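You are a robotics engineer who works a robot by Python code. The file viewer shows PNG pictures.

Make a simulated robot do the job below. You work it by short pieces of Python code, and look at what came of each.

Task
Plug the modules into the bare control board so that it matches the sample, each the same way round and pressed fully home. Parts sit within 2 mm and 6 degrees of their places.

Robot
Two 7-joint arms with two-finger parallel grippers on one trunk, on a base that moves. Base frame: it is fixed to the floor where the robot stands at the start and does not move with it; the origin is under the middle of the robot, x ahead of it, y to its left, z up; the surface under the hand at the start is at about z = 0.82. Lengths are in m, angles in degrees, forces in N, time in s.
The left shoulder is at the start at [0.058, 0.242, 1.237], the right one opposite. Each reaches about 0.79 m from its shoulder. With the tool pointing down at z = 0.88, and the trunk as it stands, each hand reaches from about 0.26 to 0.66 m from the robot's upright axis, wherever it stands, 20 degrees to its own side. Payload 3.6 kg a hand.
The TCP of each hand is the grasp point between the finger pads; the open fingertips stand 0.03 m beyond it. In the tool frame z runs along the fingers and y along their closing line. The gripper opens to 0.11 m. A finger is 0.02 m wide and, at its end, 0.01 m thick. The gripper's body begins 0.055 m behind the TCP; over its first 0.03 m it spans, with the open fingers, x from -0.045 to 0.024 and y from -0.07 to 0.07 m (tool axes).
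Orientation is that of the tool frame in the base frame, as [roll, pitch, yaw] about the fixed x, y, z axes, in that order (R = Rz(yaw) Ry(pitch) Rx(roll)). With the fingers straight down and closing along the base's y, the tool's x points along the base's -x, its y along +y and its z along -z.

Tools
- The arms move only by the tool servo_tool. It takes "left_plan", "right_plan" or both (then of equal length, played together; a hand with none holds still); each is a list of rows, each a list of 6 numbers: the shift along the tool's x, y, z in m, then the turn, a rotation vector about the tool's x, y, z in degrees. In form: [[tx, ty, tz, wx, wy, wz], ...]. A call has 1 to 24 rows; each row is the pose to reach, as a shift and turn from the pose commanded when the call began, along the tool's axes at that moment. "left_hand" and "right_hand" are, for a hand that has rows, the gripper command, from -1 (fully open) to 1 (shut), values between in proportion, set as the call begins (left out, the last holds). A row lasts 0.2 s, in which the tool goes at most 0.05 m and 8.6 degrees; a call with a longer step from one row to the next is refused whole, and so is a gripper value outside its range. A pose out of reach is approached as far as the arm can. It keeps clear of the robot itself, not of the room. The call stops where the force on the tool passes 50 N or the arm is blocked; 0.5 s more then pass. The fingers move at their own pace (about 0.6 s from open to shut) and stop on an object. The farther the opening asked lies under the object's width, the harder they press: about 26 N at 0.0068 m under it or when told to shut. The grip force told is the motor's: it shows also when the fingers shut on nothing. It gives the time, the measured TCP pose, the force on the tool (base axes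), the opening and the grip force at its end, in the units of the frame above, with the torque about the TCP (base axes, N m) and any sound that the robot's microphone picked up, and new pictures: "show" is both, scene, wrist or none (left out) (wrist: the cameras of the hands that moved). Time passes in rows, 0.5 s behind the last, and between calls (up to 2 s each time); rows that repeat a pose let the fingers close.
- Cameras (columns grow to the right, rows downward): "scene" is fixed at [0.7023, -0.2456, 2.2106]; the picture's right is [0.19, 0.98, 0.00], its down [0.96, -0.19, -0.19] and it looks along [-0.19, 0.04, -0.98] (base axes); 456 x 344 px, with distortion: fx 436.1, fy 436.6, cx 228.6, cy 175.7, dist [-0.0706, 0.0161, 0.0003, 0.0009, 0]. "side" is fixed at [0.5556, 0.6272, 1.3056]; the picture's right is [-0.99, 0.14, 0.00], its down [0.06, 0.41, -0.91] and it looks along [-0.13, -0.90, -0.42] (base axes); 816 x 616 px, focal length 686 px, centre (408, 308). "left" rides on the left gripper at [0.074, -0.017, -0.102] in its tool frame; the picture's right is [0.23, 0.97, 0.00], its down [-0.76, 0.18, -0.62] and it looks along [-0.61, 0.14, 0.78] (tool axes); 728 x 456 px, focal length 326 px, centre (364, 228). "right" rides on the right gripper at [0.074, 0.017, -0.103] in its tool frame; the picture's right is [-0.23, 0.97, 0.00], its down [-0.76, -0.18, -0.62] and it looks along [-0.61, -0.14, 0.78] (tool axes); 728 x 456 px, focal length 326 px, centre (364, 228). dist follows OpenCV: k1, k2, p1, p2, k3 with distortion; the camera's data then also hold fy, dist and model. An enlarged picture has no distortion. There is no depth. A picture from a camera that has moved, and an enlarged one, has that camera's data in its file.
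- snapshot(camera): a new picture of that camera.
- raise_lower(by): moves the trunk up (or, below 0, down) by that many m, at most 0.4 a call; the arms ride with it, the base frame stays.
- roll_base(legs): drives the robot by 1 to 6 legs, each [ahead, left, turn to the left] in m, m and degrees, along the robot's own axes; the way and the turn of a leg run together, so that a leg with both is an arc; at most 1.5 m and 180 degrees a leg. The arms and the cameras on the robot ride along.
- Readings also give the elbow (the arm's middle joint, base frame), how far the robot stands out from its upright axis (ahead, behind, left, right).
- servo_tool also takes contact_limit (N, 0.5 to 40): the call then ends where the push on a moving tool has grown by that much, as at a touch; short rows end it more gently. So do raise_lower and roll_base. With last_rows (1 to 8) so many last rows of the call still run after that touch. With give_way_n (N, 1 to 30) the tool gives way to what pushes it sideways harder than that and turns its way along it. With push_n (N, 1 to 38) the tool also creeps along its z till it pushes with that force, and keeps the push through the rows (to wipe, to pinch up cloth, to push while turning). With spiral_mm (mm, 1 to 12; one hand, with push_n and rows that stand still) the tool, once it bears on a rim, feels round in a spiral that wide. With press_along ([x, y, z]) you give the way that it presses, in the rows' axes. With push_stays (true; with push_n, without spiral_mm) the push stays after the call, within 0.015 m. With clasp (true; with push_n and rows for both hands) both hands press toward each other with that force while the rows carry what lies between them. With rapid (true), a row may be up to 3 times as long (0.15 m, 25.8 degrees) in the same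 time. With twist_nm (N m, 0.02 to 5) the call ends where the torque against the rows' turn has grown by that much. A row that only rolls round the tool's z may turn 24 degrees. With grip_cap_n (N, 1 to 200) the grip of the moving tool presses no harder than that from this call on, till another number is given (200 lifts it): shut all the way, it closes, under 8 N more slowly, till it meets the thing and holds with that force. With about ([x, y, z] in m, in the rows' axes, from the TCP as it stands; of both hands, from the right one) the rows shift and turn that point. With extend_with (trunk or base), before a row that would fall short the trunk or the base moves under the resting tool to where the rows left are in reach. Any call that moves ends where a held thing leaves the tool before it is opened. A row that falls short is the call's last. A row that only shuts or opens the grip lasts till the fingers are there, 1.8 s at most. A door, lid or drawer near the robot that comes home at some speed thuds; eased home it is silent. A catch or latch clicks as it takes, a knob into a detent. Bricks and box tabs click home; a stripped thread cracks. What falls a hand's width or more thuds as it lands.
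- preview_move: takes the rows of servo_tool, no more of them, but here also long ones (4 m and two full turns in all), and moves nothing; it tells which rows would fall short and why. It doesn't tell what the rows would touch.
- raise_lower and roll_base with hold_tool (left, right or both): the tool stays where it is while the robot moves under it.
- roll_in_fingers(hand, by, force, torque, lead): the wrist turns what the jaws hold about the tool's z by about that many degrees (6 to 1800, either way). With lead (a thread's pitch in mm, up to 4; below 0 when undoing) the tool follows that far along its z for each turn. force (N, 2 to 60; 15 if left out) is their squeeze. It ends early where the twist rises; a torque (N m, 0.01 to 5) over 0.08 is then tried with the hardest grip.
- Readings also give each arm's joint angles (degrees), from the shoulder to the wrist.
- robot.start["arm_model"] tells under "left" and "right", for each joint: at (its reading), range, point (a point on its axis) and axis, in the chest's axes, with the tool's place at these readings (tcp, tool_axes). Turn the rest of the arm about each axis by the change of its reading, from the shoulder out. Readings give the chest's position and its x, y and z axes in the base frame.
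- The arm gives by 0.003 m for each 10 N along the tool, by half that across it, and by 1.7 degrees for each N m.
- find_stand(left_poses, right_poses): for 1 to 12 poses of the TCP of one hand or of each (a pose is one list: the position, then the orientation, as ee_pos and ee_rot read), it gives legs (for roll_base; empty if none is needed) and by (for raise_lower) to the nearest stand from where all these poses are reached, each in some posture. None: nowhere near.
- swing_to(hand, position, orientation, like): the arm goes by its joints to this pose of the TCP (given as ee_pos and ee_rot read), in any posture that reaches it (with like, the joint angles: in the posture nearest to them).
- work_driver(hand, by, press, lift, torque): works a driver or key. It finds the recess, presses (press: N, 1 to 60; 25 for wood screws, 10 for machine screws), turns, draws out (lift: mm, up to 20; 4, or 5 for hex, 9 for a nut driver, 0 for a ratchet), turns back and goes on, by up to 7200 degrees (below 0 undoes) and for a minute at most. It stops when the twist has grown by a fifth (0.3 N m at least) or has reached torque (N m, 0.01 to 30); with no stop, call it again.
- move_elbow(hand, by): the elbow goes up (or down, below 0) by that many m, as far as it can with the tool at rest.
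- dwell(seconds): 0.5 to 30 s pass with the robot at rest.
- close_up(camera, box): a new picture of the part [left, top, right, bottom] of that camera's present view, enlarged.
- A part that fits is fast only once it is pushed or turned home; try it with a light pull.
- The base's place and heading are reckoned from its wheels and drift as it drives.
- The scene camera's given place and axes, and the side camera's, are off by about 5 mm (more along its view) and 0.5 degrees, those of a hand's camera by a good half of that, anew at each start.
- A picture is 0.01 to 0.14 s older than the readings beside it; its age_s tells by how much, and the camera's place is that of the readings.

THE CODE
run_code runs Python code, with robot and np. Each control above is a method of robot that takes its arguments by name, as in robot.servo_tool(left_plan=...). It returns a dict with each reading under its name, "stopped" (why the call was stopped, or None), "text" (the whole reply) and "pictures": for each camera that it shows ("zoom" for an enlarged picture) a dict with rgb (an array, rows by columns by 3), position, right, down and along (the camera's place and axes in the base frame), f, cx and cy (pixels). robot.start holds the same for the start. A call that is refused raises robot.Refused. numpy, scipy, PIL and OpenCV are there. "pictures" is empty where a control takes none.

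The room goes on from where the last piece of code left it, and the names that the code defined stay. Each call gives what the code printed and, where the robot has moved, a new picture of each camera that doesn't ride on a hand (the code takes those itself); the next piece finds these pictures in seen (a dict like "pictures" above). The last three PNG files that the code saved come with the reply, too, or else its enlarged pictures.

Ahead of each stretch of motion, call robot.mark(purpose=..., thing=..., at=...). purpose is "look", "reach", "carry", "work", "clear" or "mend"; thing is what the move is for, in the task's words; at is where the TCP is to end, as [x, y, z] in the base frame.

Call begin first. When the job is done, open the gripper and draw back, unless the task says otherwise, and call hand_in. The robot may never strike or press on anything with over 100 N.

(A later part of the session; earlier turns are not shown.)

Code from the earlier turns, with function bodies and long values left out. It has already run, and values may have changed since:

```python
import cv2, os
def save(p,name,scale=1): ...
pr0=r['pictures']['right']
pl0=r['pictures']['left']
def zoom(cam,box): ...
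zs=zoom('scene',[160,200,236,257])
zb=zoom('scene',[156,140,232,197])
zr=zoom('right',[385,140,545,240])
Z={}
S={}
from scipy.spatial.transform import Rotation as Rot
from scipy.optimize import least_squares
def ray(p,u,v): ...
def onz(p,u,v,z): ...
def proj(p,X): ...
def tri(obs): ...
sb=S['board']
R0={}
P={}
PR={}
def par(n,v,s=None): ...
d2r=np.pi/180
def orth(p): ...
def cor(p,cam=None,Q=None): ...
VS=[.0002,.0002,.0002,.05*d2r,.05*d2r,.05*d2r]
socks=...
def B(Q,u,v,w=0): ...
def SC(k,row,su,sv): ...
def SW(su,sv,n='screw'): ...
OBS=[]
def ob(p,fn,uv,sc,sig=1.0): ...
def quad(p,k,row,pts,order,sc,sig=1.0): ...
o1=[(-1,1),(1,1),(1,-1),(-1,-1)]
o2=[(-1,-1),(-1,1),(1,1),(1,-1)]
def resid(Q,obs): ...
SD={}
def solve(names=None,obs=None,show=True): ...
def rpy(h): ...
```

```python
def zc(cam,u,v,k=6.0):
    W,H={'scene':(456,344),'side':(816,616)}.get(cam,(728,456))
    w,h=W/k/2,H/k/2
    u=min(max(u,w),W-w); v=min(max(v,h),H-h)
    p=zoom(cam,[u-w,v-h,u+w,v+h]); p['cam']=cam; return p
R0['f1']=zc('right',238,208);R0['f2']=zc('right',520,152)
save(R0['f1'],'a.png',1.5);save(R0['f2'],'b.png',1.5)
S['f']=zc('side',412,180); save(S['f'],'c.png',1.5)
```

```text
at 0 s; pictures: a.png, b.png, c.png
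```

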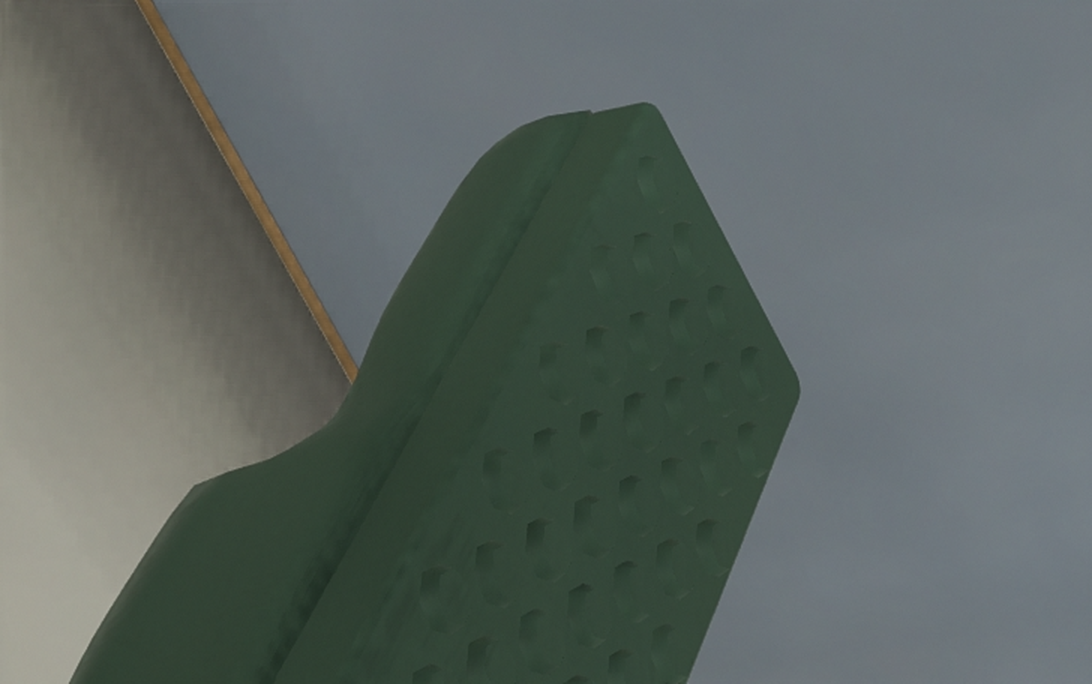

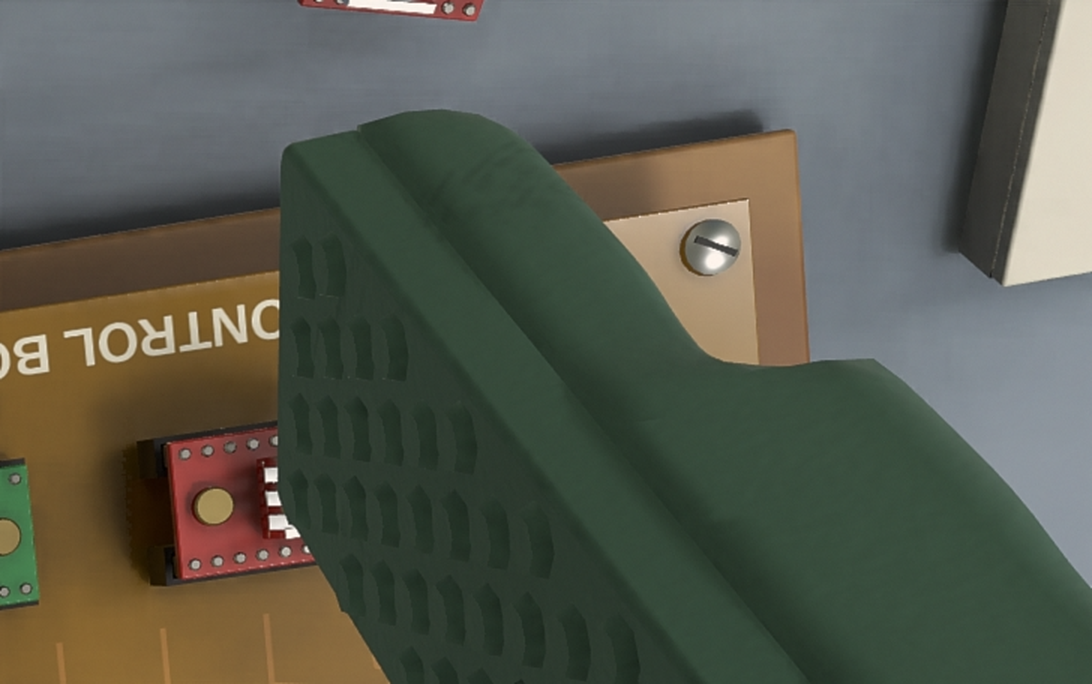

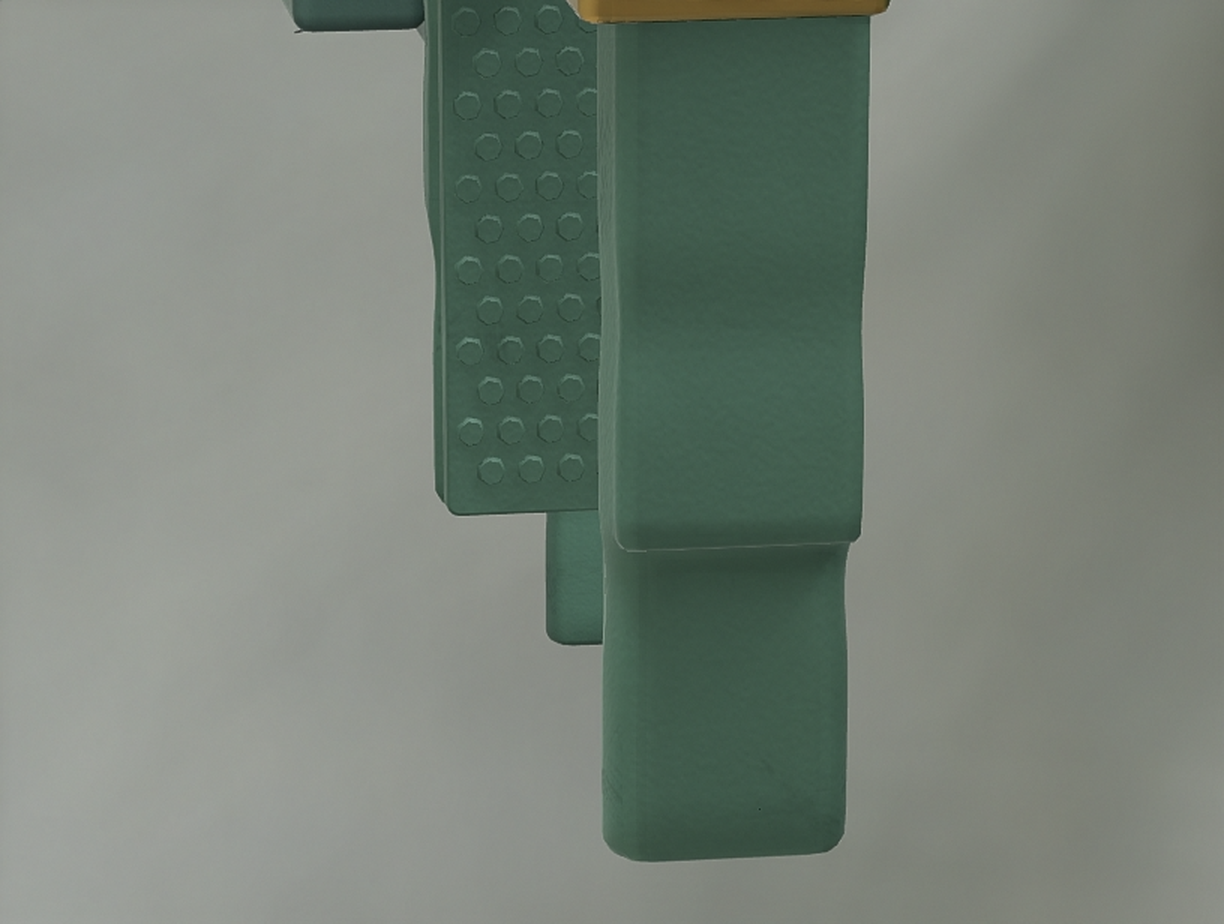

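```python
def Rof(rot): return Rot.from_euler('xyz',rot,degrees=True).as_matrix()
st0=robot.start
par('fing',[0.01,0.0,0.03],[.001,.0004,.0005])
def FC(pos,R,op,sx,sy): return lambda Q:np.array(pos)+R@np.array([sx*Q['fing'][0],sy*(op/2+Q['fing'][1]),Q['fing'][2]])
Rr0=Rof(st0['right_ee_rot']); print(st0['right_ee_pos'],st0['right_ee_rot'])
print('mount',Rr0.T@(pr0['position']-st0['right_ee_pos']),Rr0.T@orth(pr0))
for n,sx,sy,uv in [('f1',1,-1,(655,99)),('f1',-1,-1,(803,386)),('f2',1,1,(282,143)),('f2',-1,1,(279,497))]:
    print(uv,proj(R0[n],FC(st0['right_ee_pos'],Rr0,.11,sx,sy)(P))*1.5)
def pix(cam,X,p0=None):
    p0=p0 or robot.snapshot(camera=cam)['pictures'][cam]; p0['cam']=cam
    uv=proj(cor(p0),X)[0]
    if cam=='scene':
        x=(uv-[p0['cx'],p0['cy']])/p0['f']; r2=x@x; uv=x*(1-.0706*r2+.0161*r2*r2)*p0['f']+[p0['cx'],p0['cy']]
    return uv
def zat(cam,X,k=6.0,view=None):
    u,v=pix(cam,X); p=zc(cam,u,v,k)
    if view: p['view']=view
    return p
def crop(p,X,half,size):
    u,v=proj(cor(p),X)[0]; s=size/(2*half)
    u0,v0=u-half,v-half
    A=np.array([[s,0,-u0*s+0.5*s-0.5],[0,s,-v0*s+0.5*s-0.5]])
    q=dict(p); q['rgb']=cv2.warpAffine(p['rgb'],A,(size,size),flags=cv2.INTER_CUBIC); q['f']=p['f']*s; q['cx']=(p['cx']-u0)*s; q['cy']=(p['cy']-v0)*s; q['s']=s
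    return q
M0={k:onz(cor(p),228,173,0.83) for k,p in Z.items()}
print(M0)
CS={}
for k in ['teal','red','blue','disp','relay','green','purple']:
    S[k]=zat('side',M0[k]); CS[k]=crop(S[k],M0[k],100,400)
t=[CS[k]['rgb'] for k in CS]+[np.zeros((400,400,3),np.uint8)]
save(np.vstack([np.hstack(t[:4]),np.hstack(t[4:])]),'a.png')
S['body']=zoom('side',[480,300,816,616]);S['body']['cam']='side'; save(S['body'],'b.png')
Z['body']=zoom('scene',[170,20,350,160]);Z['body']['cam']='scene'; save(Z['body'],'c.png',2)
```

```text
[0.4169, -0.389, 1.0626] [-179.9, 0.0, -179.9]
mount [ 0.075   0.0156 -0.1017] [[-0.2298 -0.7614 -0.6062]
 [ 0.9732 -0.18   -0.1428]
 [-0.0004 -0.6228  0.7824]]
(655, 99) [[646.1105 140.2065]]
(803, 386) [[803.9881 439.283 ]]
(282, 143) [[283.5348 176.0452]]
(279, 497) [[281.0728 544.7508]]
{'teal': array([ 0.4346, -0.49  ,  0.83  ]), 'red': array([ 0.4835, -0.2603,  0.83  ]), 'blue': array([ 0.3734, -0.1562,  0.83  ]), 'disp': array([ 0.3651, -0.0778,  0.83  ]), 'relay': array([0.4294, 0.0386, 0.83  ]), 'green': array([ 0.7366, -0.3787,  0.83  ]), 'purple': array([ 0.812 , -0.1857,  0.83  ]), 'white': array([0.7325, 0.0168, 0.83  ])}
at 0 s; pictures: a.png, b.png, c.png
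```

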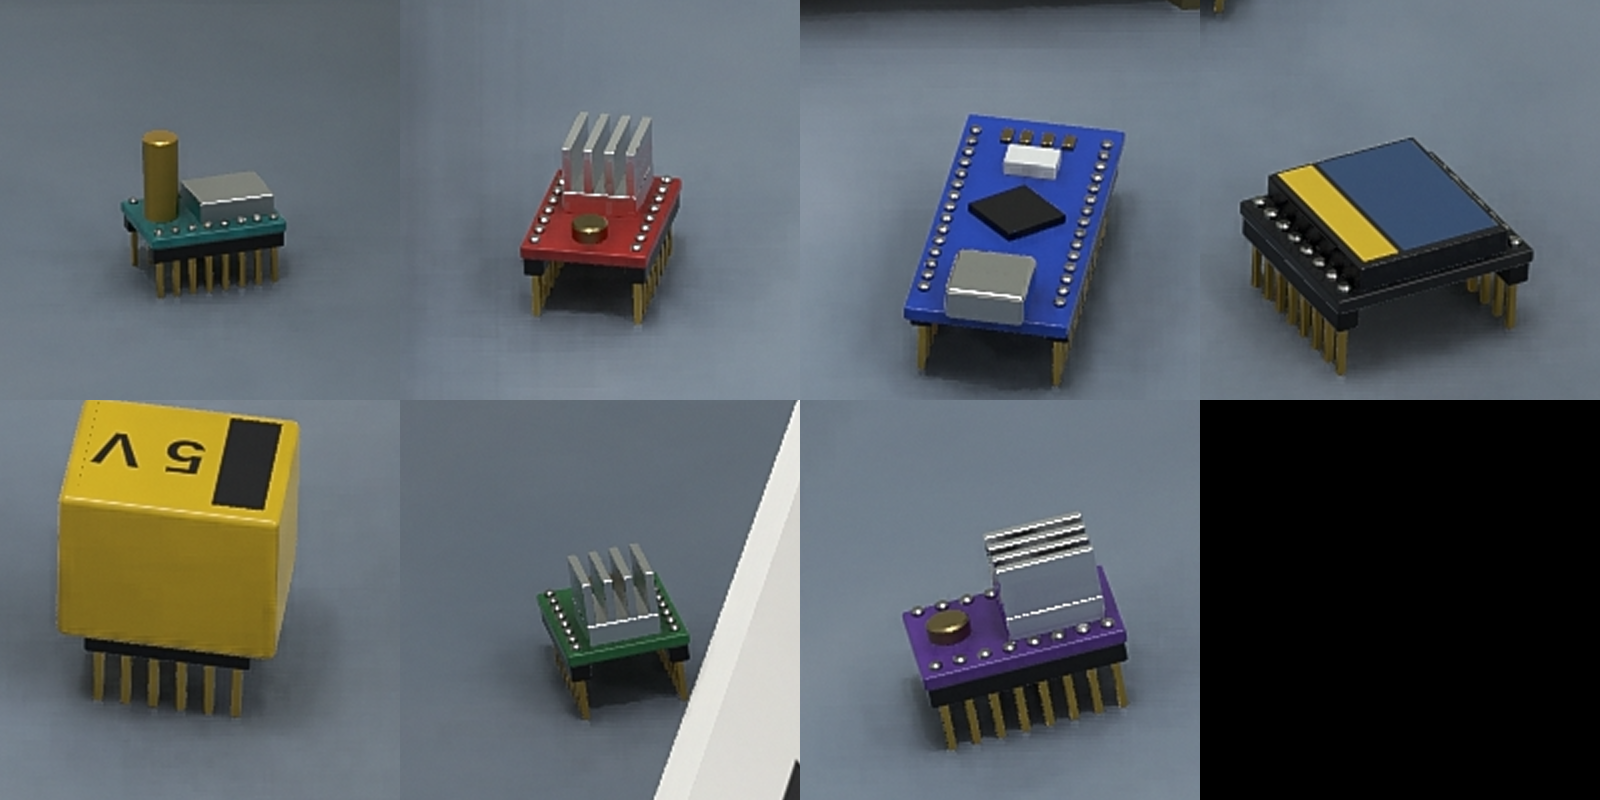

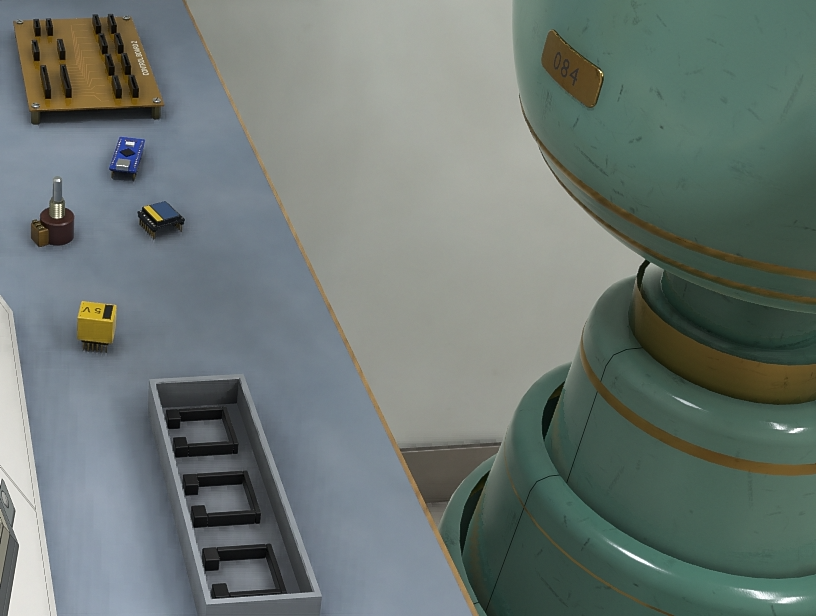

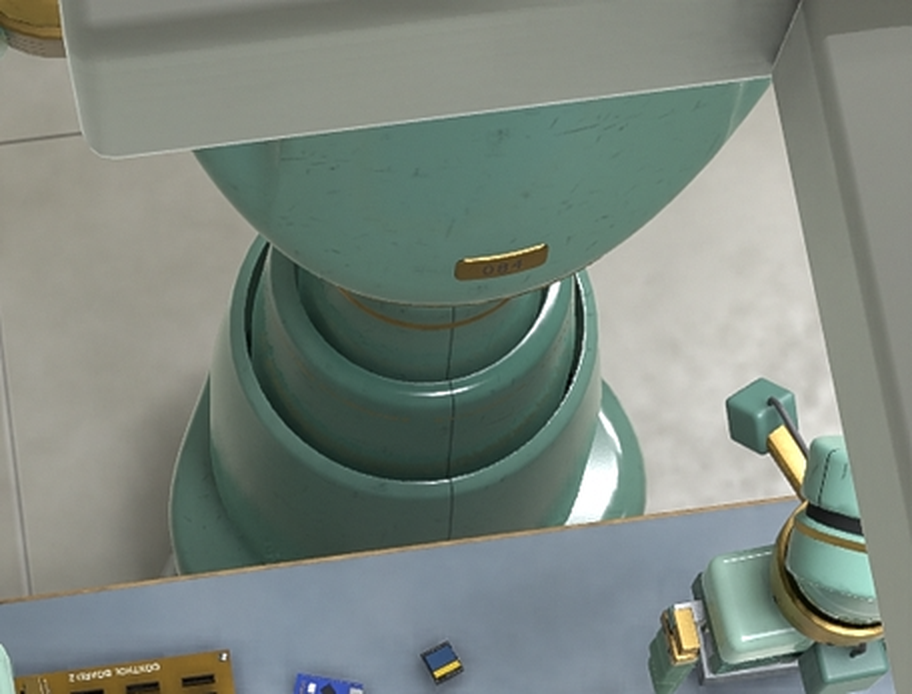

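```python
Rl0=Rof(st0['left_ee_rot']); print('left mount',Rl0.T@(pl0['position']-st0['left_ee_pos']))
ang={'teal':193.7,'red':252.8,'blue':68.8,'disp':106.8,'relay':-18,'green':-71,'purple':200.8}
typ={'teal':'drv','red':'drv','green':'drv','purple':'drv','blue':'blue','disp':'disp','relay':'relay'}
NP={'drv':8,'blue':15,'disp':8,'relay':6}; RS={'drv':.0127,'blue':.01524,'disp':.02032,'relay':.01016}
par('zt',[0.82]); par('d_drv',[.0203,.0155,.0101]);par('d_blue',[.043,.018,.0101]);par('d_disp',[.0203,.023,.0101]);par('d_relay',[.019,.0155,.024])
for k in ang: par('m_'+k,[*M0[k][:2],ang[k]*d2r])
def MW(Q,k,l):
    x,y,a=Q['m_'+k]; return np.array([x+l[0]*np.cos(a)-l[1]*np.sin(a),y+l[0]*np.sin(a)+l[1]*np.cos(a),Q['zt'][0]+l[2]])
def LC(Q,k,su,sv): d=Q['d_'+typ[k]]; return np.array([su*d[0]/2,sv*d[1]/2,d[2]])
def LP(Q,k,su,sv): t=typ[k]; return np.array([su*(NP[t]-1)*.00127,sv*RS[t]/2,0])
def MC(k,su,sv): return lambda Q:MW(Q,k,LC(Q,k,su,sv))
def MP(k,su,sv): return lambda Q:MW(Q,k,LP(Q,k,su,sv))
sd={'teal':((0,0),{(-1,-1):(153,243),(1,-1):(287,221),(-1,1):(121,200)},{(-1,-1):(160,296),(1,-1):(275,281),(-1,1):(135,266)}),
'red':((400,0),{(-1,1):(520,250),(-1,-1):(646,258),(1,-1):(683,178),(1,1):(559,171)},{(-1,1):(536,316),(-1,-1):(637,324)}),
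'blue':((800,0),{(1,-1):(904,310),(1,1):(1069,329),(-1,1):(1125,132),(-1,-1):(969,114)},{(1,-1):(922,371),(1,1):(1057,386)}),
'disp':((1200,0),{(1,-1):(1341,303),(1,1):(1533,252),(-1,-1):(1240,203)},{(1,-1):(1342,374),(1,1):(1511,328),(-1,-1):(1256,286)}),
'relay':((0,400),{(1,1):(59,498),(-1,1):(280,521),(-1,-1):(300,421)},{(1,1):(98,700),(-1,1):(236,716)}),
'green':((400,400),{(-1,1):(570,658),(-1,-1):(690,636),(1,1):(537,593)},{(-1,1):(586,718),(-1,-1):(683,699)}),
'purple':((800,400),{(-1,-1):(925,681),(1,-1):(1127,631),(1,1):(1102,566),(-1,1):(903,613)},{(-1,-1):(951,749),(1,-1):(1123,707)})}
for k,(o,c,pn) in sd.items():
    for s,uv in c.items(): ob(CS[k],MC(k,*s),np.subtract(uv,o),1,2)
    for s,uv in pn.items(): ob(CS[k],MP(k,*s),np.subtract(uv,o)-[0,1.5],1,2)
sc={'teal':((0,0),{(1,1):(151,172),(1,-1):(236,139),(-1,-1):(278,248),(-1,1):(193,281)}),
'red':((420,0),{(1,-1):(578,162),(1,1):(566,252),(-1,1):(684,265),(-1,-1):(695,176)}),
'blue':((840,0),{(-1,1):(945,134),(1,1):(1184,174),(1,-1):(1167,272),(-1,-1):(928,231)}),
'disp':((1260,0),{(-1,1):(1401,192),(1,1):(1502,140),(1,-1):(1562,250),(-1,-1):(1461,303)}),
'relay':((0,420),{(-1,-1):(161,569),(-1,1):(246,579),(1,1):(234,686),(1,-1):(148,675)}),
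'green':((420,420),{(1,-1):(560,612),(1,1):(606,694),(-1,1):(711,631),(-1,-1):(666,551)}),
'purple':((840,420),{(1,1):(985,596),(1,-1):(1064,546),(-1,-1):(1130,655),(-1,1):(1052,705)})}
for k,(o,c) in sc.items():
    for s,uv in c.items(): ob(Z[k],MC(k,*s),np.subtract(uv,o)/3+[158,103],1,0.8)
for k,v in {'teal':(-.056,.024,.0127,.02222),'green':(-.019,.024,.0127,.02222),'red':(.018,.024,.0127,.02222),'purple':(.055,.024,.0127,.02222),'relay':(-.054,-.027,.01016,.01714),'disp':(-.012,-.027,.02032,.02222),'blue':(.042,-.027,.01524,.04)}.items(): par('s_'+k,v,[.0001,.0001,.00002,.00005])
par('screw',[.073,.045,-.006],[.00003,.00003,.001]);par('pcb',[.078,.05,-.0082],[.00003,.00003,.001])
par('toff',[0,0,0],.002)  # true fingers against the start reading, tool axes
def FC0(sx,sy): return lambda Q:FC(st0['right_ee_pos'],Rr0,.11,sx,sy)(Q)+Rr0@Q['toff']
for n,sx,sy,uv in [('f1',1,-1,(655,99)),('f1',-1,-1,(803,386)),('f2',1,1,(282,143)),('f2',-1,1,(279,497))]: ob(R0[n],FC0(sx,sy),uv,1.5,2)
solve(show=['scene','side','right','toff','fing','board','zt','d_drv','d_blue','d_disp','d_relay']+['m_'+k for k in ang])
print({k:round(P['m_'+k][2]/d2r,1) for k in ang})
zbdy=cor(Z['body']);print('edge',onz(zbdy,0,301,P['zt'][0]),onz(zbdy,395,248,P['zt'][0]))
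sbd=cor(S['body'])
for u,v in [(513,20),(520,100),(545,160),(600,228),(645,262),(636,275),(600,300),(582,335),(570,365),(525,395),(497,455)]:
    d=ray(sbd,u,v);o=sbd['position'];t=-(o[:2]@d[:2])/(d[:2]@d[:2]);X=o+t*d;print((u,v),'r',np.hypot(*X[:2]).round(3),'z',X[2].round(3))
sdp=cor(robot.start['pictures']['side'],'side'); 
Z['sheet']=zoom('scene',[150,140,380,314]);Z['sheet']['cam']='scene';save(Z['sheet'],'a.png',2)
```

```text
left mount [ 0.0718 -0.016  -0.1026]
rms 0.39 max 1.16 110
scene [ 2.04 -2.3   2.17  8.41  2.7  -0.23] +- [3.4  3.48 2.2  2.58 2.5  1.83]
side [-1.71  2.48 -3.66 -3.06 -3.16  0.95] +- [2.33 1.72 1.99 0.48 1.67 0.88]
right [-0.39  1.45 -0.68 -3.11 -1.74 -4.44] +- [1.54 1.56 1.81 3.66 2.83 1.38]
toff [ 0.55 -0.62  0.22] +- [1.55 1.51 1.62]
fing [ 9.54  0.01 30.01] +- [0.11 0.38 0.49]
board [ 377.47 -295.23  839.12 1512.28] +- [1.74 1.62 1.78 1.77]
zt [817.4] +- [1.79]
d_drv [20.98 15.8   9.72] +- [0.13 0.14 0.12]
d_blue [44.17 18.34  9.98] +- [0.31 0.21 0.18]
d_disp [20.9  23.1   9.78] +- [0.28 0.24 0.19]
d_relay [19.99 15.19 24.08] +- [0.2  0.29 0.19]
m_teal [ 435.66 -489.89 3340.77] +- [ 1.82  1.69 12.41]
m_red [ 484.7  -260.46 4397.12] +- [1.74 1.65 8.93]
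m_blue [ 372.58 -155.11 1203.07] +- [1.74 1.65 4.52]
m_disp [ 367.53  -76.37 1861.94] +- [1.75 1.66 7.76]
m_relay [ 431.21   33.63 -326.67] +- [1.78 1.68 9.73]
m_green [  736.92  -377.31 -1253.85] +- [ 1.8   1.76 10.75]
m_purple [ 812.34 -183.43 3499.78] +- [1.79 1.8  8.64]
{'teal': np.float64(191.4), 'red': np.float64(251.9), 'blue': np.float64(68.9), 'disp': np.float64(106.7), 'relay': np.float64(-18.7), 'green': np.float64(-71.8), 'purple': np.float64(200.5)}
edge [ 0.2663 -0.3603  0.8174] [0.2968 0.1833 0.8174]
(513, 20) r 0.166 z 0.948
(520, 100) r 0.154 z 0.892
(545, 160) r 0.132 z 0.85
(600, 228) r 0.092 z 0.805
(645, 262) r 0.061 z 0.786
(636, 275) r 0.064 z 0.775
(600, 300) r 0.082 z 0.749
(582, 335) r 0.089 z 0.718
(570, 365) r 0.092 z 0.691
(525, 395) r 0.117 z 0.658
(497, 455) r 0.127 z 0.599
at 0 s; pictures: a.png
```

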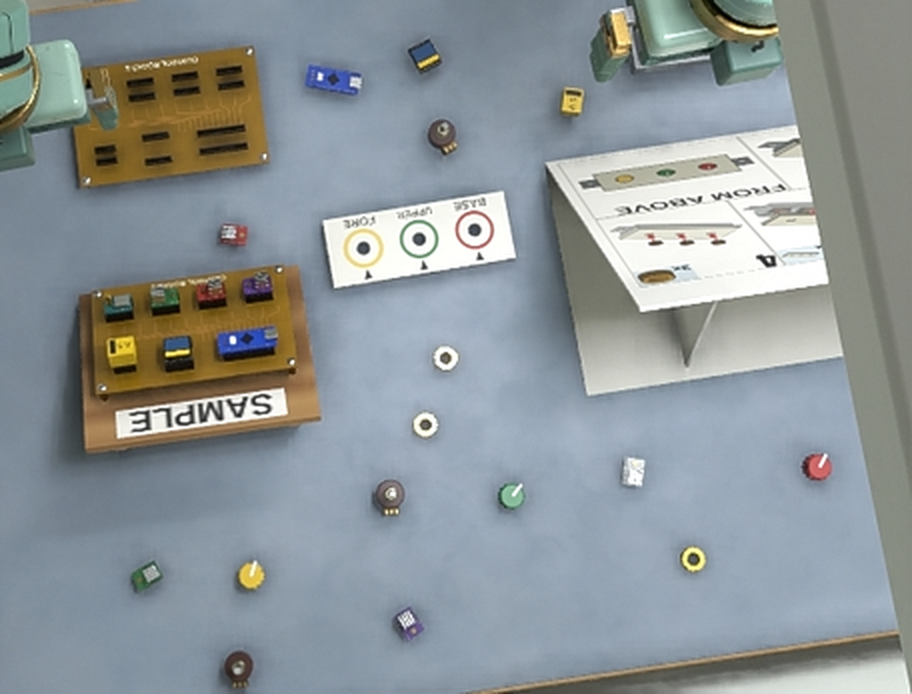

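```python
zsh=cor(Z['sheet'])
print('sheet top',tri([(zsh,639/2,311/2),(sdp,246,248)]),'low',onz(zsh,545/2,162/2,.82))
print('sample near',onz(zsh,300/2,266/2,.826),onz(zsh,80/2,297/2,.826),'screw far',tri([(cor(zs),186/2,459/2),(cor(S['samp']),250/1.5,158/1.5)]),'relay top',tri([(cor(zs),203/2,312/2),(cor(S['samp']),444/1.5,128/1.5)]),'near screw',tri([(cor(zs),724/2,98/2),(cor(S['samp']),712/1.5,762/1.5)]))
print('pot',tri([(zsh,444/2,129/2),(cor(S['near']),242/1.5,284/1.5)]))
AM=robot.start['arm_model']['right']
def fk(q):
    R=np.eye(3);t=np.zeros(3);pts=[]
    for i in range(7):
        p=np.array(AM['point'][i]);a=np.array(AM['axis'][i]);a=a/np.linalg.norm(a)
        pts.append(R@p+t)
        Ri=cv2.Rodrigues(a*(q[i]-AM['at'][i])*d2r)[0]
        t=t+R@(p-Ri@p);R=R@Ri
    return R@np.array(AM['tcp'])+t,R@np.array(AM['tool_axes']).T,np.array(pts)
Cp=np.array(st0['chest position']);CR=np.array(st0['chest axes']).T
def chest(bx=0,by=0,h=0,dz=0):
    Rz=Rot.from_euler('z',h,degrees=True).as_matrix(); return Rz@Cp+[bx,by,dz],Rz@CR
def Rh(h): return Rof([180,0,h+180])
lo,hi=np.array(AM['range']).T
def ik(pos,h,q0,ch):
    def f(q):
        p,R,_=fk(q); return np.r_[(ch[0]+ch[1]@p-pos)*1000,Rot.from_matrix((ch[1]@R).T@Rh(h)).as_rotvec()*200,(q-q0)*.02,((q-(lo+hi)/2)/(hi-lo)*2)**5*.6]
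    s=least_squares(f,np.clip(q0,lo+.1,hi-.1),bounds=(lo,hi)); return s.x,np.linalg.norm(s.fun[:6])
def chain(wps,ch,q=None,p0=None,h0=0):
    q=np.array(AM['at']) if q is None else q; p0=np.array(st0['right_ee_pos']) if p0 is None else p0
    for nm,p,h in wps:
        p=np.array(p)
        for s in np.linspace(0,1,7)[1:]: q,e=ik(p0+(p-p0)*s,h0+(h-h0)*s,q,ch)
        print(nm,round(h),q.round(0),round(e,1),(ch[0]+ch[1]@fk(q)[2][3]).round(2)); p0,h0=p,h
    return q
def sock(k): return B(P,*P['s_'+k][:2])
def gp(k): return [*P['m_'+k][:2],0.854]
def sp(k): return sock(k)+[0,0,.031]
hb=86.6
w=[]
for k,h in [('blue',69),('disp',107),('relay',-19),('red',252),('teal',191)]: w+=[(k,gp(k),h),(' sock',sp(k),hb)]
chain(w,chest())
chain([('red',gp('red'),-108)],chest())
print()
ch=chest(.07,.03,45)
chain([('g',gp('green'),-72),('s',sp('green'),hb),('p',gp('purple'),200),('s',sp('purple'),hb),('relay',gp('relay'),-19),('s',sp('relay'),hb),('red',gp('red'),252),('s',sp('red'),hb)],ch,p0=ch[0]+ch[1]@AM['tcp'],h0=45)
```

```text
sheet top (array([ 0.6257, -0.0043,  1.0821]), [np.float64(0.74), np.float64(0.74)]) low [0.4739 0.0036 0.82  ]
sample near [ 0.5203 -0.2124  0.826 ] [ 0.5105 -0.3924  0.826 ] screw far (array([ 0.5906, -0.3809,  0.8894]), [np.float64(0.19), np.float64(0.19)]) relay top (array([ 0.5564, -0.3696,  0.8977]), [np.float64(0.53), np.float64(0.53)]) near screw (array([ 0.5212, -0.2304,  0.8442]), [np.float64(0.04), np.float64(0.04)])
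pot (array([ 0.4367, -0.0775,  0.8605]), [np.float64(1.48), np.float64(1.48)])
blue 69 [  49.   38.  -72.  113.   89. -112.   36.] 0.0 [ 0.24 -0.41  1.05]
 sock 87 [  50.   52.  -65.  110.   93. -105.   -0.] 0.0 [ 0.22 -0.47  1.09]
disp 107 [  54.   26.  -78.  108.   90. -114.    7.] 0.0 [ 0.28 -0.35  1.05]
 sock 87 [ 50.  60. -66. 109.  94. -98. -10.] 0.0 [ 0.19 -0.5   1.12]
relay -19 [  62.    4.  -81.   78.   90. -108.  125.] 0.0 [ 0.32 -0.23  1.07]
 sock 87 [ 51.  65. -67. 108.  94. -92. -18.] 0.0 [ 0.17 -0.51  1.14]
red 252 [  46.   37.  -50.   90.   90. -117. -172.] 13.7 [ 0.24 -0.41  1.05]
 sock 87 [  34.   57.  -52.  121.   91. -109.    1.] 0.0 [ 0.16 -0.49  1.08]
teal 191 [  34.   62.  -38.   82.   95.  -96. -153.] 0.0 [ 0.15 -0.51  1.1 ]
 sock 87 [ 27.  68. -46. 118.  91. -97. -14.] 0.0 [ 0.13 -0.52  1.12]
red -108 [ 101.   35. -136.   89.  111.  -54.  172.] 0.1 [ 0.33 -0.4   1.24]

g -72 [ 48.  90. -99.  51. 150. -58.  76.] 0.0 [ 0.51 -0.31  1.21]
s 87 [  61.  134. -143.  135.   33.  -27.   -3.] 0.0 [ 0.32 -0.4   1.34]
p 200 [  54.   72.  -73.   48.  118.  -77. -161.] 0.0 [ 0.55 -0.24  1.16]
s 87 [  72.  131. -145.  144.   37.  -46.    7.] 3.9 [ 0.32 -0.41  1.29]
relay -19 [  73.   64. -113.  136.   72.  -82.  170.] 0.0 [ 0.57 -0.19  1.16]
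s 87 [  40.  122. -128.  125.    1.  -10.   33.] 0.0 [ 0.41 -0.36  1.35]
red 252 [-34. 118. -58. 126. -31. -21. -62.] 0.0 [ 0.55 -0.24  1.33]
s 87 [  26.  112. -123.  140.  -12.  -36.   64.] 0.0 [ 0.46 -0.34  1.32]
at 0 s; pictures: none, as the robot has not moved
```

```python
from scipy.interpolate import PchipInterpolator
from scipy.spatial.transform import Slerp
last=robot.start
def cur(hand='right'): return np.array(last[hand+'_ee_pos']),Rof(last[hand+'_ee_rot'])
def head(R): return np.degrees(np.arctan2(-R[1,0],-R[0,0]))
HD={'right':0.,'left':0.}
def gcmd(w): return float(1-2*w/0.11)
def bez(C,s):
    C=[np.array(c,float) for c in C]
    while len(C)>1: C=[a+(b-a)*s[:,None] for a,b in zip(C[:-1],C[1:])]
    return C[0]
def plan(ctrl,h,hand='right',vmax=.04,wmax=8.2,n=None,turn=(0,1),pose=None,ramp=.2):
    p0,R0_=pose or cur(hand); h0=head(R0_); h0+=360*round((HD[hand]-h0)/360)
    tilt=Rot.from_matrix(Rh(h0).T@R0_).as_rotvec()
    s=np.linspace(0,1,401); X=bez([p0]+list(ctrl),s); f=np.clip((s-turn[0])/(turn[1]-turn[0]),0,1); H=h0+(h-h0)*f
    c=np.r_[0,np.cumsum(np.maximum(np.linalg.norm(np.diff(X,axis=0),axis=1)/vmax,np.abs(np.diff(H))/wmax)+1e-9)]
    if n is None:
        n=max(3,int(np.ceil(c[-1]/(1-ramp))))
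    t=np.linspace(0,1,201); v=np.minimum(1,np.minimum(t,1-t)/ramp); a=np.r_[0,np.cumsum((v[1:]+v[:-1])/2)]; a/=a[-1]
    ss=np.interp(np.interp(np.arange(1,n+1)/n,t,a)*c[-1],c,s)
    rows=[];pts=[]
    for si in ss:
        x=np.array([np.interp(si,s,X[:,i]) for i in range(3)]); hh=np.interp(si,s,H)
        R=Rh(hh)@Rot.from_rotvec(tilt*(1-si)).as_matrix()
        rows.append([float(v) for v in np.r_[R0_.T@(x-p0),Rot.from_matrix(R0_.T@R).as_rotvec(degrees=True)]]);pts.append(np.r_[x,hh])
    plan.pts=np.array(pts)
    return rows
def tell(r,hand='right'):
    print(r['time_s'],r['stopped'],*[f"{k}={r[hand+'_'+k]}" for k in ['ee_pos','ee_rot','contact_force','torque','gripper_width','finger_force','joint angles']],r['chest position'])
    for l in r['text'].split('\n'):
        if not l.startswith(('time_s','left_','right_','trunk tr','robot x','stands','chest')): print('  >',l)
def run(rows,h=None,**kw):
    global last
    last=robot.servo_tool(right_plan=rows,**kw)
    if h is not None: HD['right']=h
    tell(last); return last
MT=np.array([0.074,0.017,-0.103]); MR=Rr0.T@orth(pr0)
def campose(p):
    R=orth(p)@MR.T; return p['position']-R@MT,R
g=np.array([*P['m_blue'][:2],0.882]); h=P['m_blue'][2]/d2r
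rows=plan([g+[0.01,-0.03,0.09],g],h); print(len(rows)); print(robot.preview_move(right_plan=rows)['text'])
robot.mark(purpose='reach',thing='blue module',at=[*map(float,g[:2]),0.854])
run(rows,h,right_hand=gcmd(.036),show='wrist')
pw=last['pictures']['right']; save(pw,'a.png'); print(campose(pw)[0]-cur()[0],Rot.from_matrix(campose(pw)[1].T@cur()[1]).as_rotvec(degrees=True))
V1=zat('right',MW(P,'blue',[0,0,.01]),view='v1'); save(V1,'b.png',1.5)
```

```text
12
every row is in reach
3.0 None ee_pos=[0.3707, -0.1557, 0.8828] ee_rot=[180.0, -0.3, -111.4] contact_force=[-0.1, -0.4, 0.2] torque=[0.03, -0.02, -0.03] gripper_width=0.0362 finger_force=0.2 joint angles=[49.8, 38.5, -68.0, 116.5, 95.0, -119.1, 40.5] [0.0376, 0.0008, 1.2397]
  > right joints allow a turn about the tool's z of: [130.0, -210.0]
[ 0.0016  0.0019 -0.0023] [0.0739 0.1602 0.319 ]
at 3 s; pictures: scene, side, a.png, b.png
```

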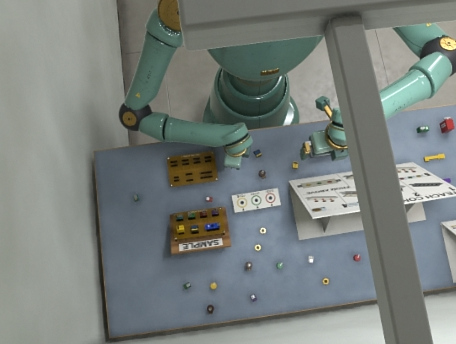

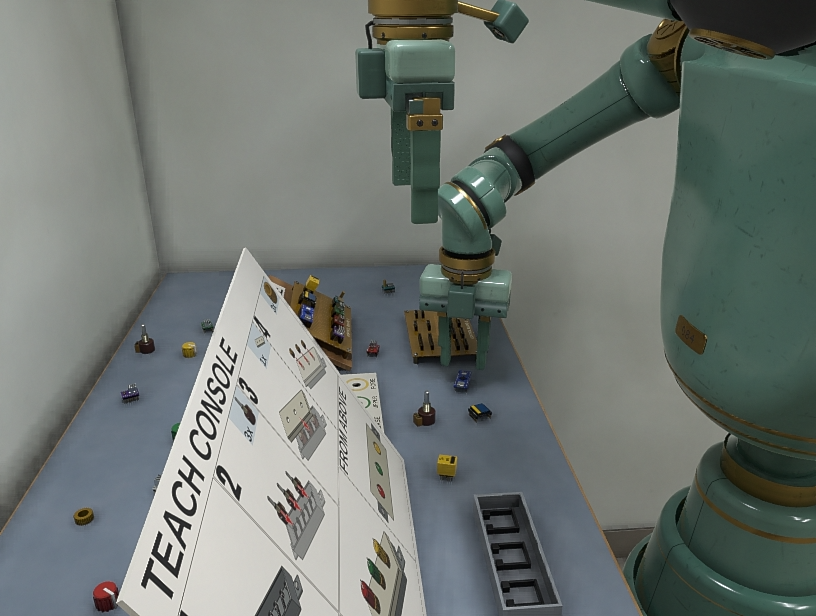

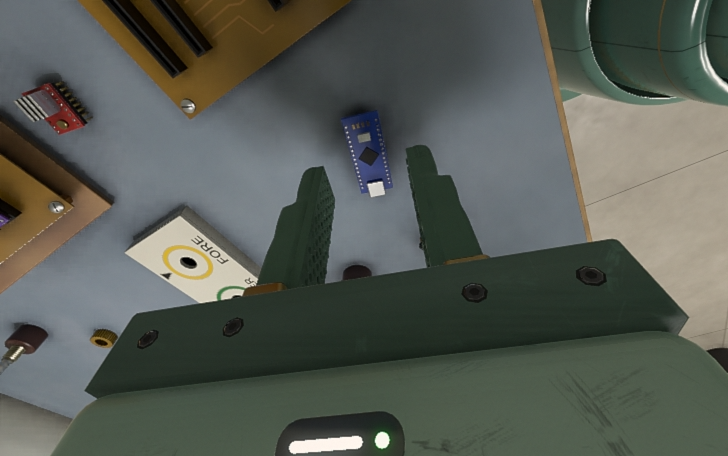

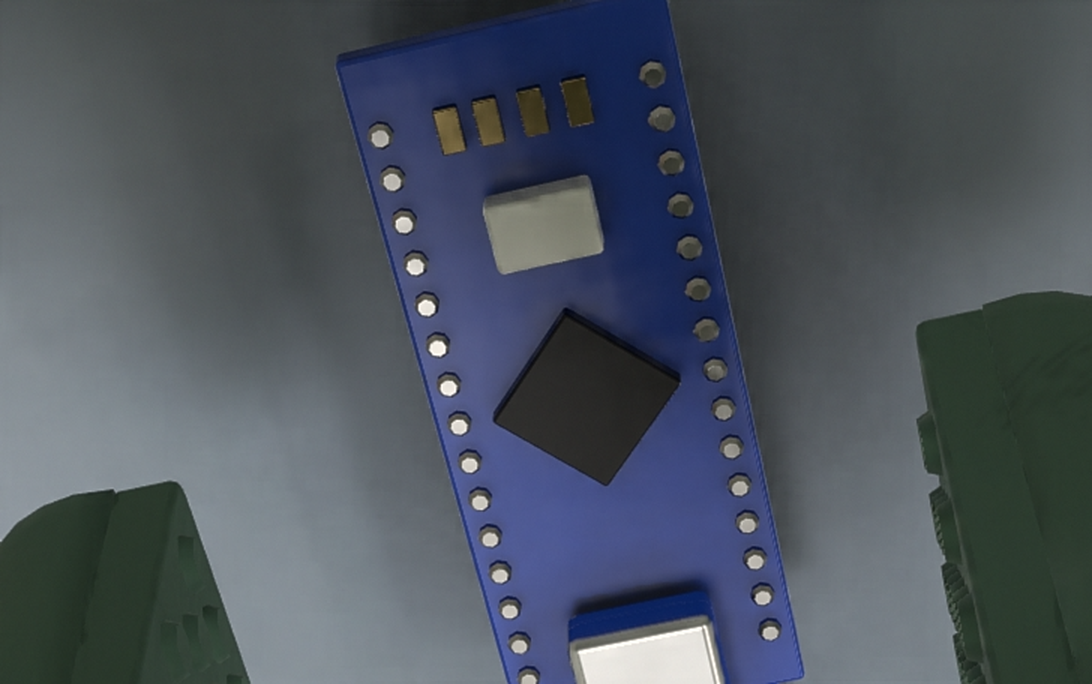

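```python
print(last['text'])
V1b=zc('right',175,78);V1b['view']='v1'
V1f=zc('right',368,182);V1f['view']='v1'
V1r=zc('right',60,108);V1r['view']='v1'
V1s=zc('right',60,205);V1s['view']='v1'
save(np.vstack([np.hstack([V1b['rgb'],V1f['rgb']]),np.hstack([V1r['rgb'],V1s['rgb']])]),'a.png')
S1=zat('side',g-[0,0,.03]); save(S1,'b.png',1.5)
print(V1['position'],V1s['position'],pw['position'])
```

```text
time_s: 3.0
left_ee_pos: [0.4703, 0.056, 1.1702]
left_ee_rot: [180.0, 0.0, -179.9]
left_contact_force: [-0.2, -0.5, 0.6]
left_torque: [-0.01, 0.0, 0.0]
left_gripper_width: 0.1101
left_finger_force: 0.1
left_joint angles: [112.8, 19.1, -90.4, 88.8, 145.3, -117.4, 109.8]
left_elbow: [0.3468, 0.3149, 1.3239]
right_ee_pos: [0.3707, -0.1557, 0.8828]
right_ee_rot: [180.0, -0.3, -111.4]
right_contact_force: [-0.1, -0.4, 0.2]
right_torque: [0.03, -0.02, -0.03]
right_gripper_width: 0.0362
right_finger_force: 0.2
right_joint angles: [49.8, 38.5, -68.0, 116.5, 95.0, -119.1, 40.5]
right_elbow: [0.245, -0.416, 1.0565]
right joints allow a turn about the tool's z of: [130.0, -210.0]
trunk travel left (down, up): [-0.352, 0.411]
robot x, y, heading: [-0.0018, 0.0003, 0.2]
stands out: [0.527, 0.27, 0.376, 0.486]
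chest position: [0.0376, 0.0008, 1.2397]
chest axes: [[0.9945, 0.0, -0.1046], [0.0, 1.0, 0.0], [0.1046, 0.0, 0.9945]]
[ 0.33   -0.2165  0.9837] [ 0.33   -0.2165  0.9837] [ 0.33   -0.2165  0.9837]
at 3 s; pictures: a.png, b.png
```

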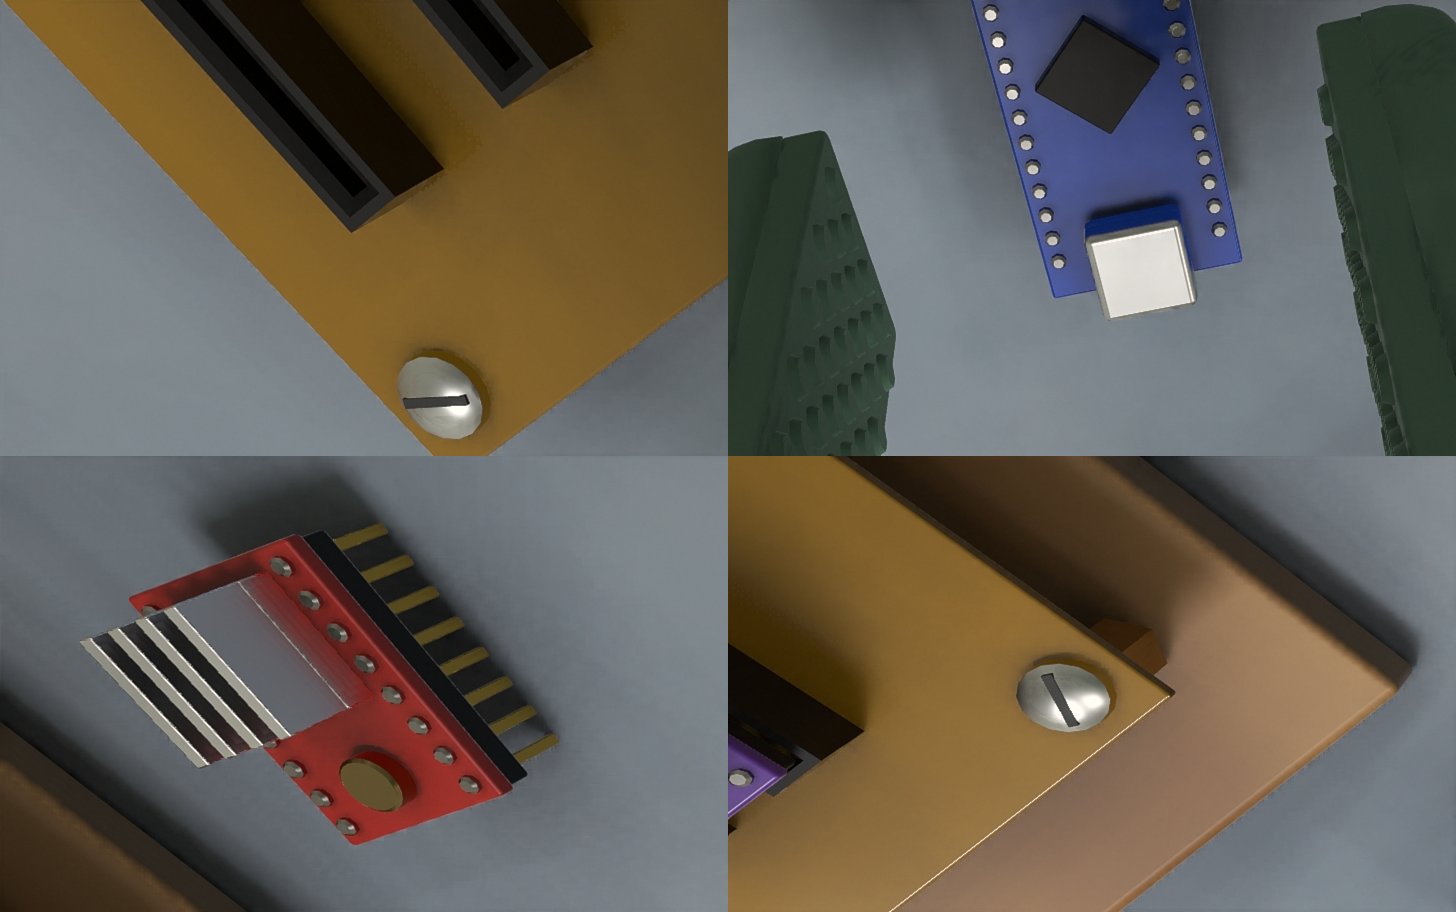

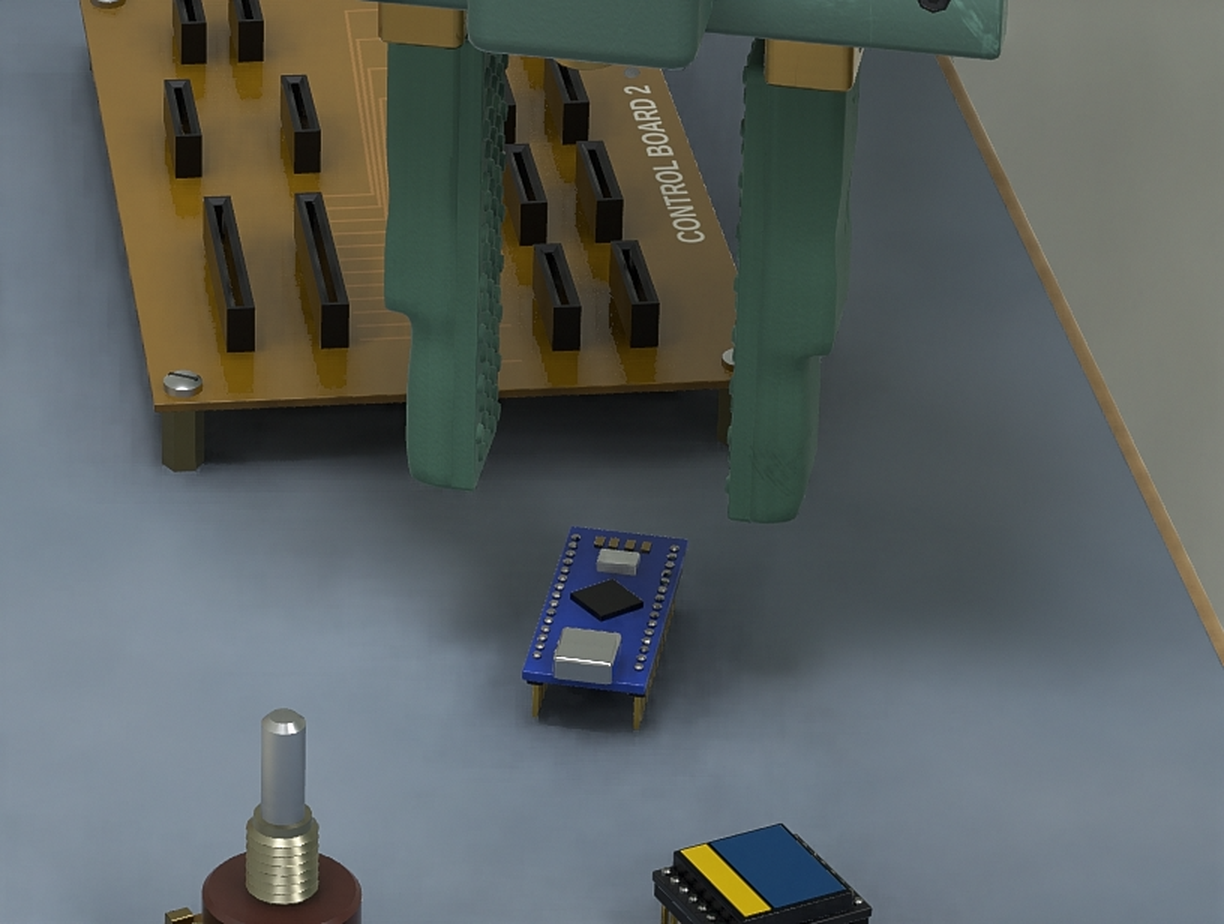

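```python
VS=[.0015,.0015,.0015,.2*d2r,.2*d2r,.2*d2r]
def toolpose(p,Q=None):
    Q=Q or P
    if 'M' not in p: p['M']=orth(p)
    c=Q[p['view']]; M=p['M']; R=M@cv2.Rodrigues(c[3:].copy())[0]@MR.T
    return p['position']+M@c[:3]-R@MT,R
def FV(p,op,sx,sy):
    def f(Q):
        t,R=toolpose(p,Q); return t+R@np.array([sx*Q['fing'][0],sy*(op/2+Q['fing'][1]),Q['fing'][2]])
    return f
del OBS[-4:]; P.pop('toff')
par('v0',[0]*6,VS);par('v1',[0]*6,VS);par('dot',[.0004],.0002)
par('fing',[0.0095,0.0,0.03],[.001,.0005,.0001])
for n,sx,sy,uv in [('f1',1,-1,(655,99)),('f1',-1,-1,(803,386)),('f2',1,1,(282,143)),('f2',-1,1,(279,497))]: ob(R0[n],FV(R0[n],.11,sx,sy),uv,1.5,2)
def LD(Q,k,i,sv): t=typ[k]; return np.array([(i-(NP[t]-1)/2)*.00254,sv*RS[t]/2,Q['d_'+t][2]+Q['dot'][0]])
def MD(k,i,sv): return lambda Q:MW(Q,k,LD(Q,k,i,sv))
L=[(380,137),(392,181),(404,224),(415,266),(427,307),(438,348),(449,387),(459,426),(470,464),(480,502),(490,538),(500,575),(510,610),(520,645)]
Rr=[(653,75),(662,120),(671,164),(680,207),(689,249),(698,291),(707,331),(715,371),(723,410),(731,449),(740,487),(748,524),(755,561),(763,597),(771,632)]
for i,uv in enumerate(L): ob(V1,MD('blue',i,-1),uv,1.5)
for i,uv in enumerate(Rr): ob(V1,MD('blue',i,1),uv,1.5)
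ob(V1,MC('blue',-1,-1),(336,64),1.5,1.5);ob(V1,MC('blue',1,1),(805,677),1.5,1.5)
for sx,sy,uv in [(1,-1,(826,129)),(-1,-1,(896,332)),(1,1,(1316,26))]: ob(V1f,FV(V1f,.036,sx,sy),np.subtract(uv,(728,0)),1,2)
for row,sv,uv in [(-1,-1,(352,233)),(-1,1,(394,201)),(1,-1,(503,107)),(1,1,(548,72))]: ob(V1b,SC('blue',row,1,sv),uv,1,1.5)
ob(V1b,SW(1,-1),(436,402),1,2)
for i,uv in enumerate([(467,785),(441,756),(415,726),(389,695),(362,665),(335,633),(307,601),(278,567)]): ob(V1r,MD('red',i,-1),np.subtract(uv,(0,456)),1,1.5)
for i,uv in enumerate([(344,828),(318,799),(291,770)]): ob(V1r,MD('red',i,1),np.subtract(uv,(0,456)),1,1.5)
ob(V1r,MP('red',1,-1),(384,529-456),1,2);ob(V1r,MP('red',-1,-1),(554,738-456),1,2)
par('ss',[0.5212,-0.2304,0.8442]); fs=lambda Q:Q['ss']
ob(V1s,fs,(1061-728,700-456),1,2);ob(zs,fs,(724,98),2);ob(S['samp'],fs,(712,762),1.5,1.5);ob(R0['f2'],fs,(717,247),1.5,1.5)
ob(S1,FV(V1f,.036,-1,-1),(475,491),1.5,1.5);ob(S1,FV(V1f,.036,-1,1),(728,519),1.5,1.5)
import time;t0=time.time()
solve(show=['scene','side','right','v0','v1','fing','dot','board','zt','d_drv','d_blue','m_blue']);print(time.time()-t0)
def rep(p,r=None):
    r=r or last; t,R=toolpose(p); c,Rc=campose(p)
    print('fit',t,Rot.from_matrix(R).as_euler('xyz',degrees=True).round(2),'| pic',c,Rot.from_matrix(Rc).as_euler('xyz',degrees=True).round(2),'| read',r['right_ee_pos'],r['right_ee_rot'])
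rep(pr0,st0);rep(V1)
t,R=toolpose(V1);print('module top in tool',R.T@(MW(P,'blue',[0,0,P['d_blue'][2]])-t))
```

```text
Traceback (most recent call last):
  File "code6", line 75, in f
    Q=un(x); return np.r_[resid(Q,obs).ravel(),np.concatenate([(Q[n]-PR[n][0])/PR[n][1] for n in names])]
                          ~~~~~^^^^^^^
  File "code6", line 64, in resid
    out.append((proj(cache[id(p)],fn(Q))[0]-uv)/sig)
                                  ~~^^^
  File "code13", line 10, in f
    t,R=toolpose(p,Q); return t+R@np.array([sx*Q['fing'][0],sy*(op/2+Q['fing'][1]),Q['fing'][2]])
        ~~~~~~~~^^^^^
  File "code13", line 6, in toolpose
    c=Q[p['view']]; M=p['M']; R=M@cv2.Rodrigues(c[3:].copy())[0]@MR.T
        ~^^^^^^^^
KeyError: 'view'
at 3 s; pictures: none, as the robot has not moved
```

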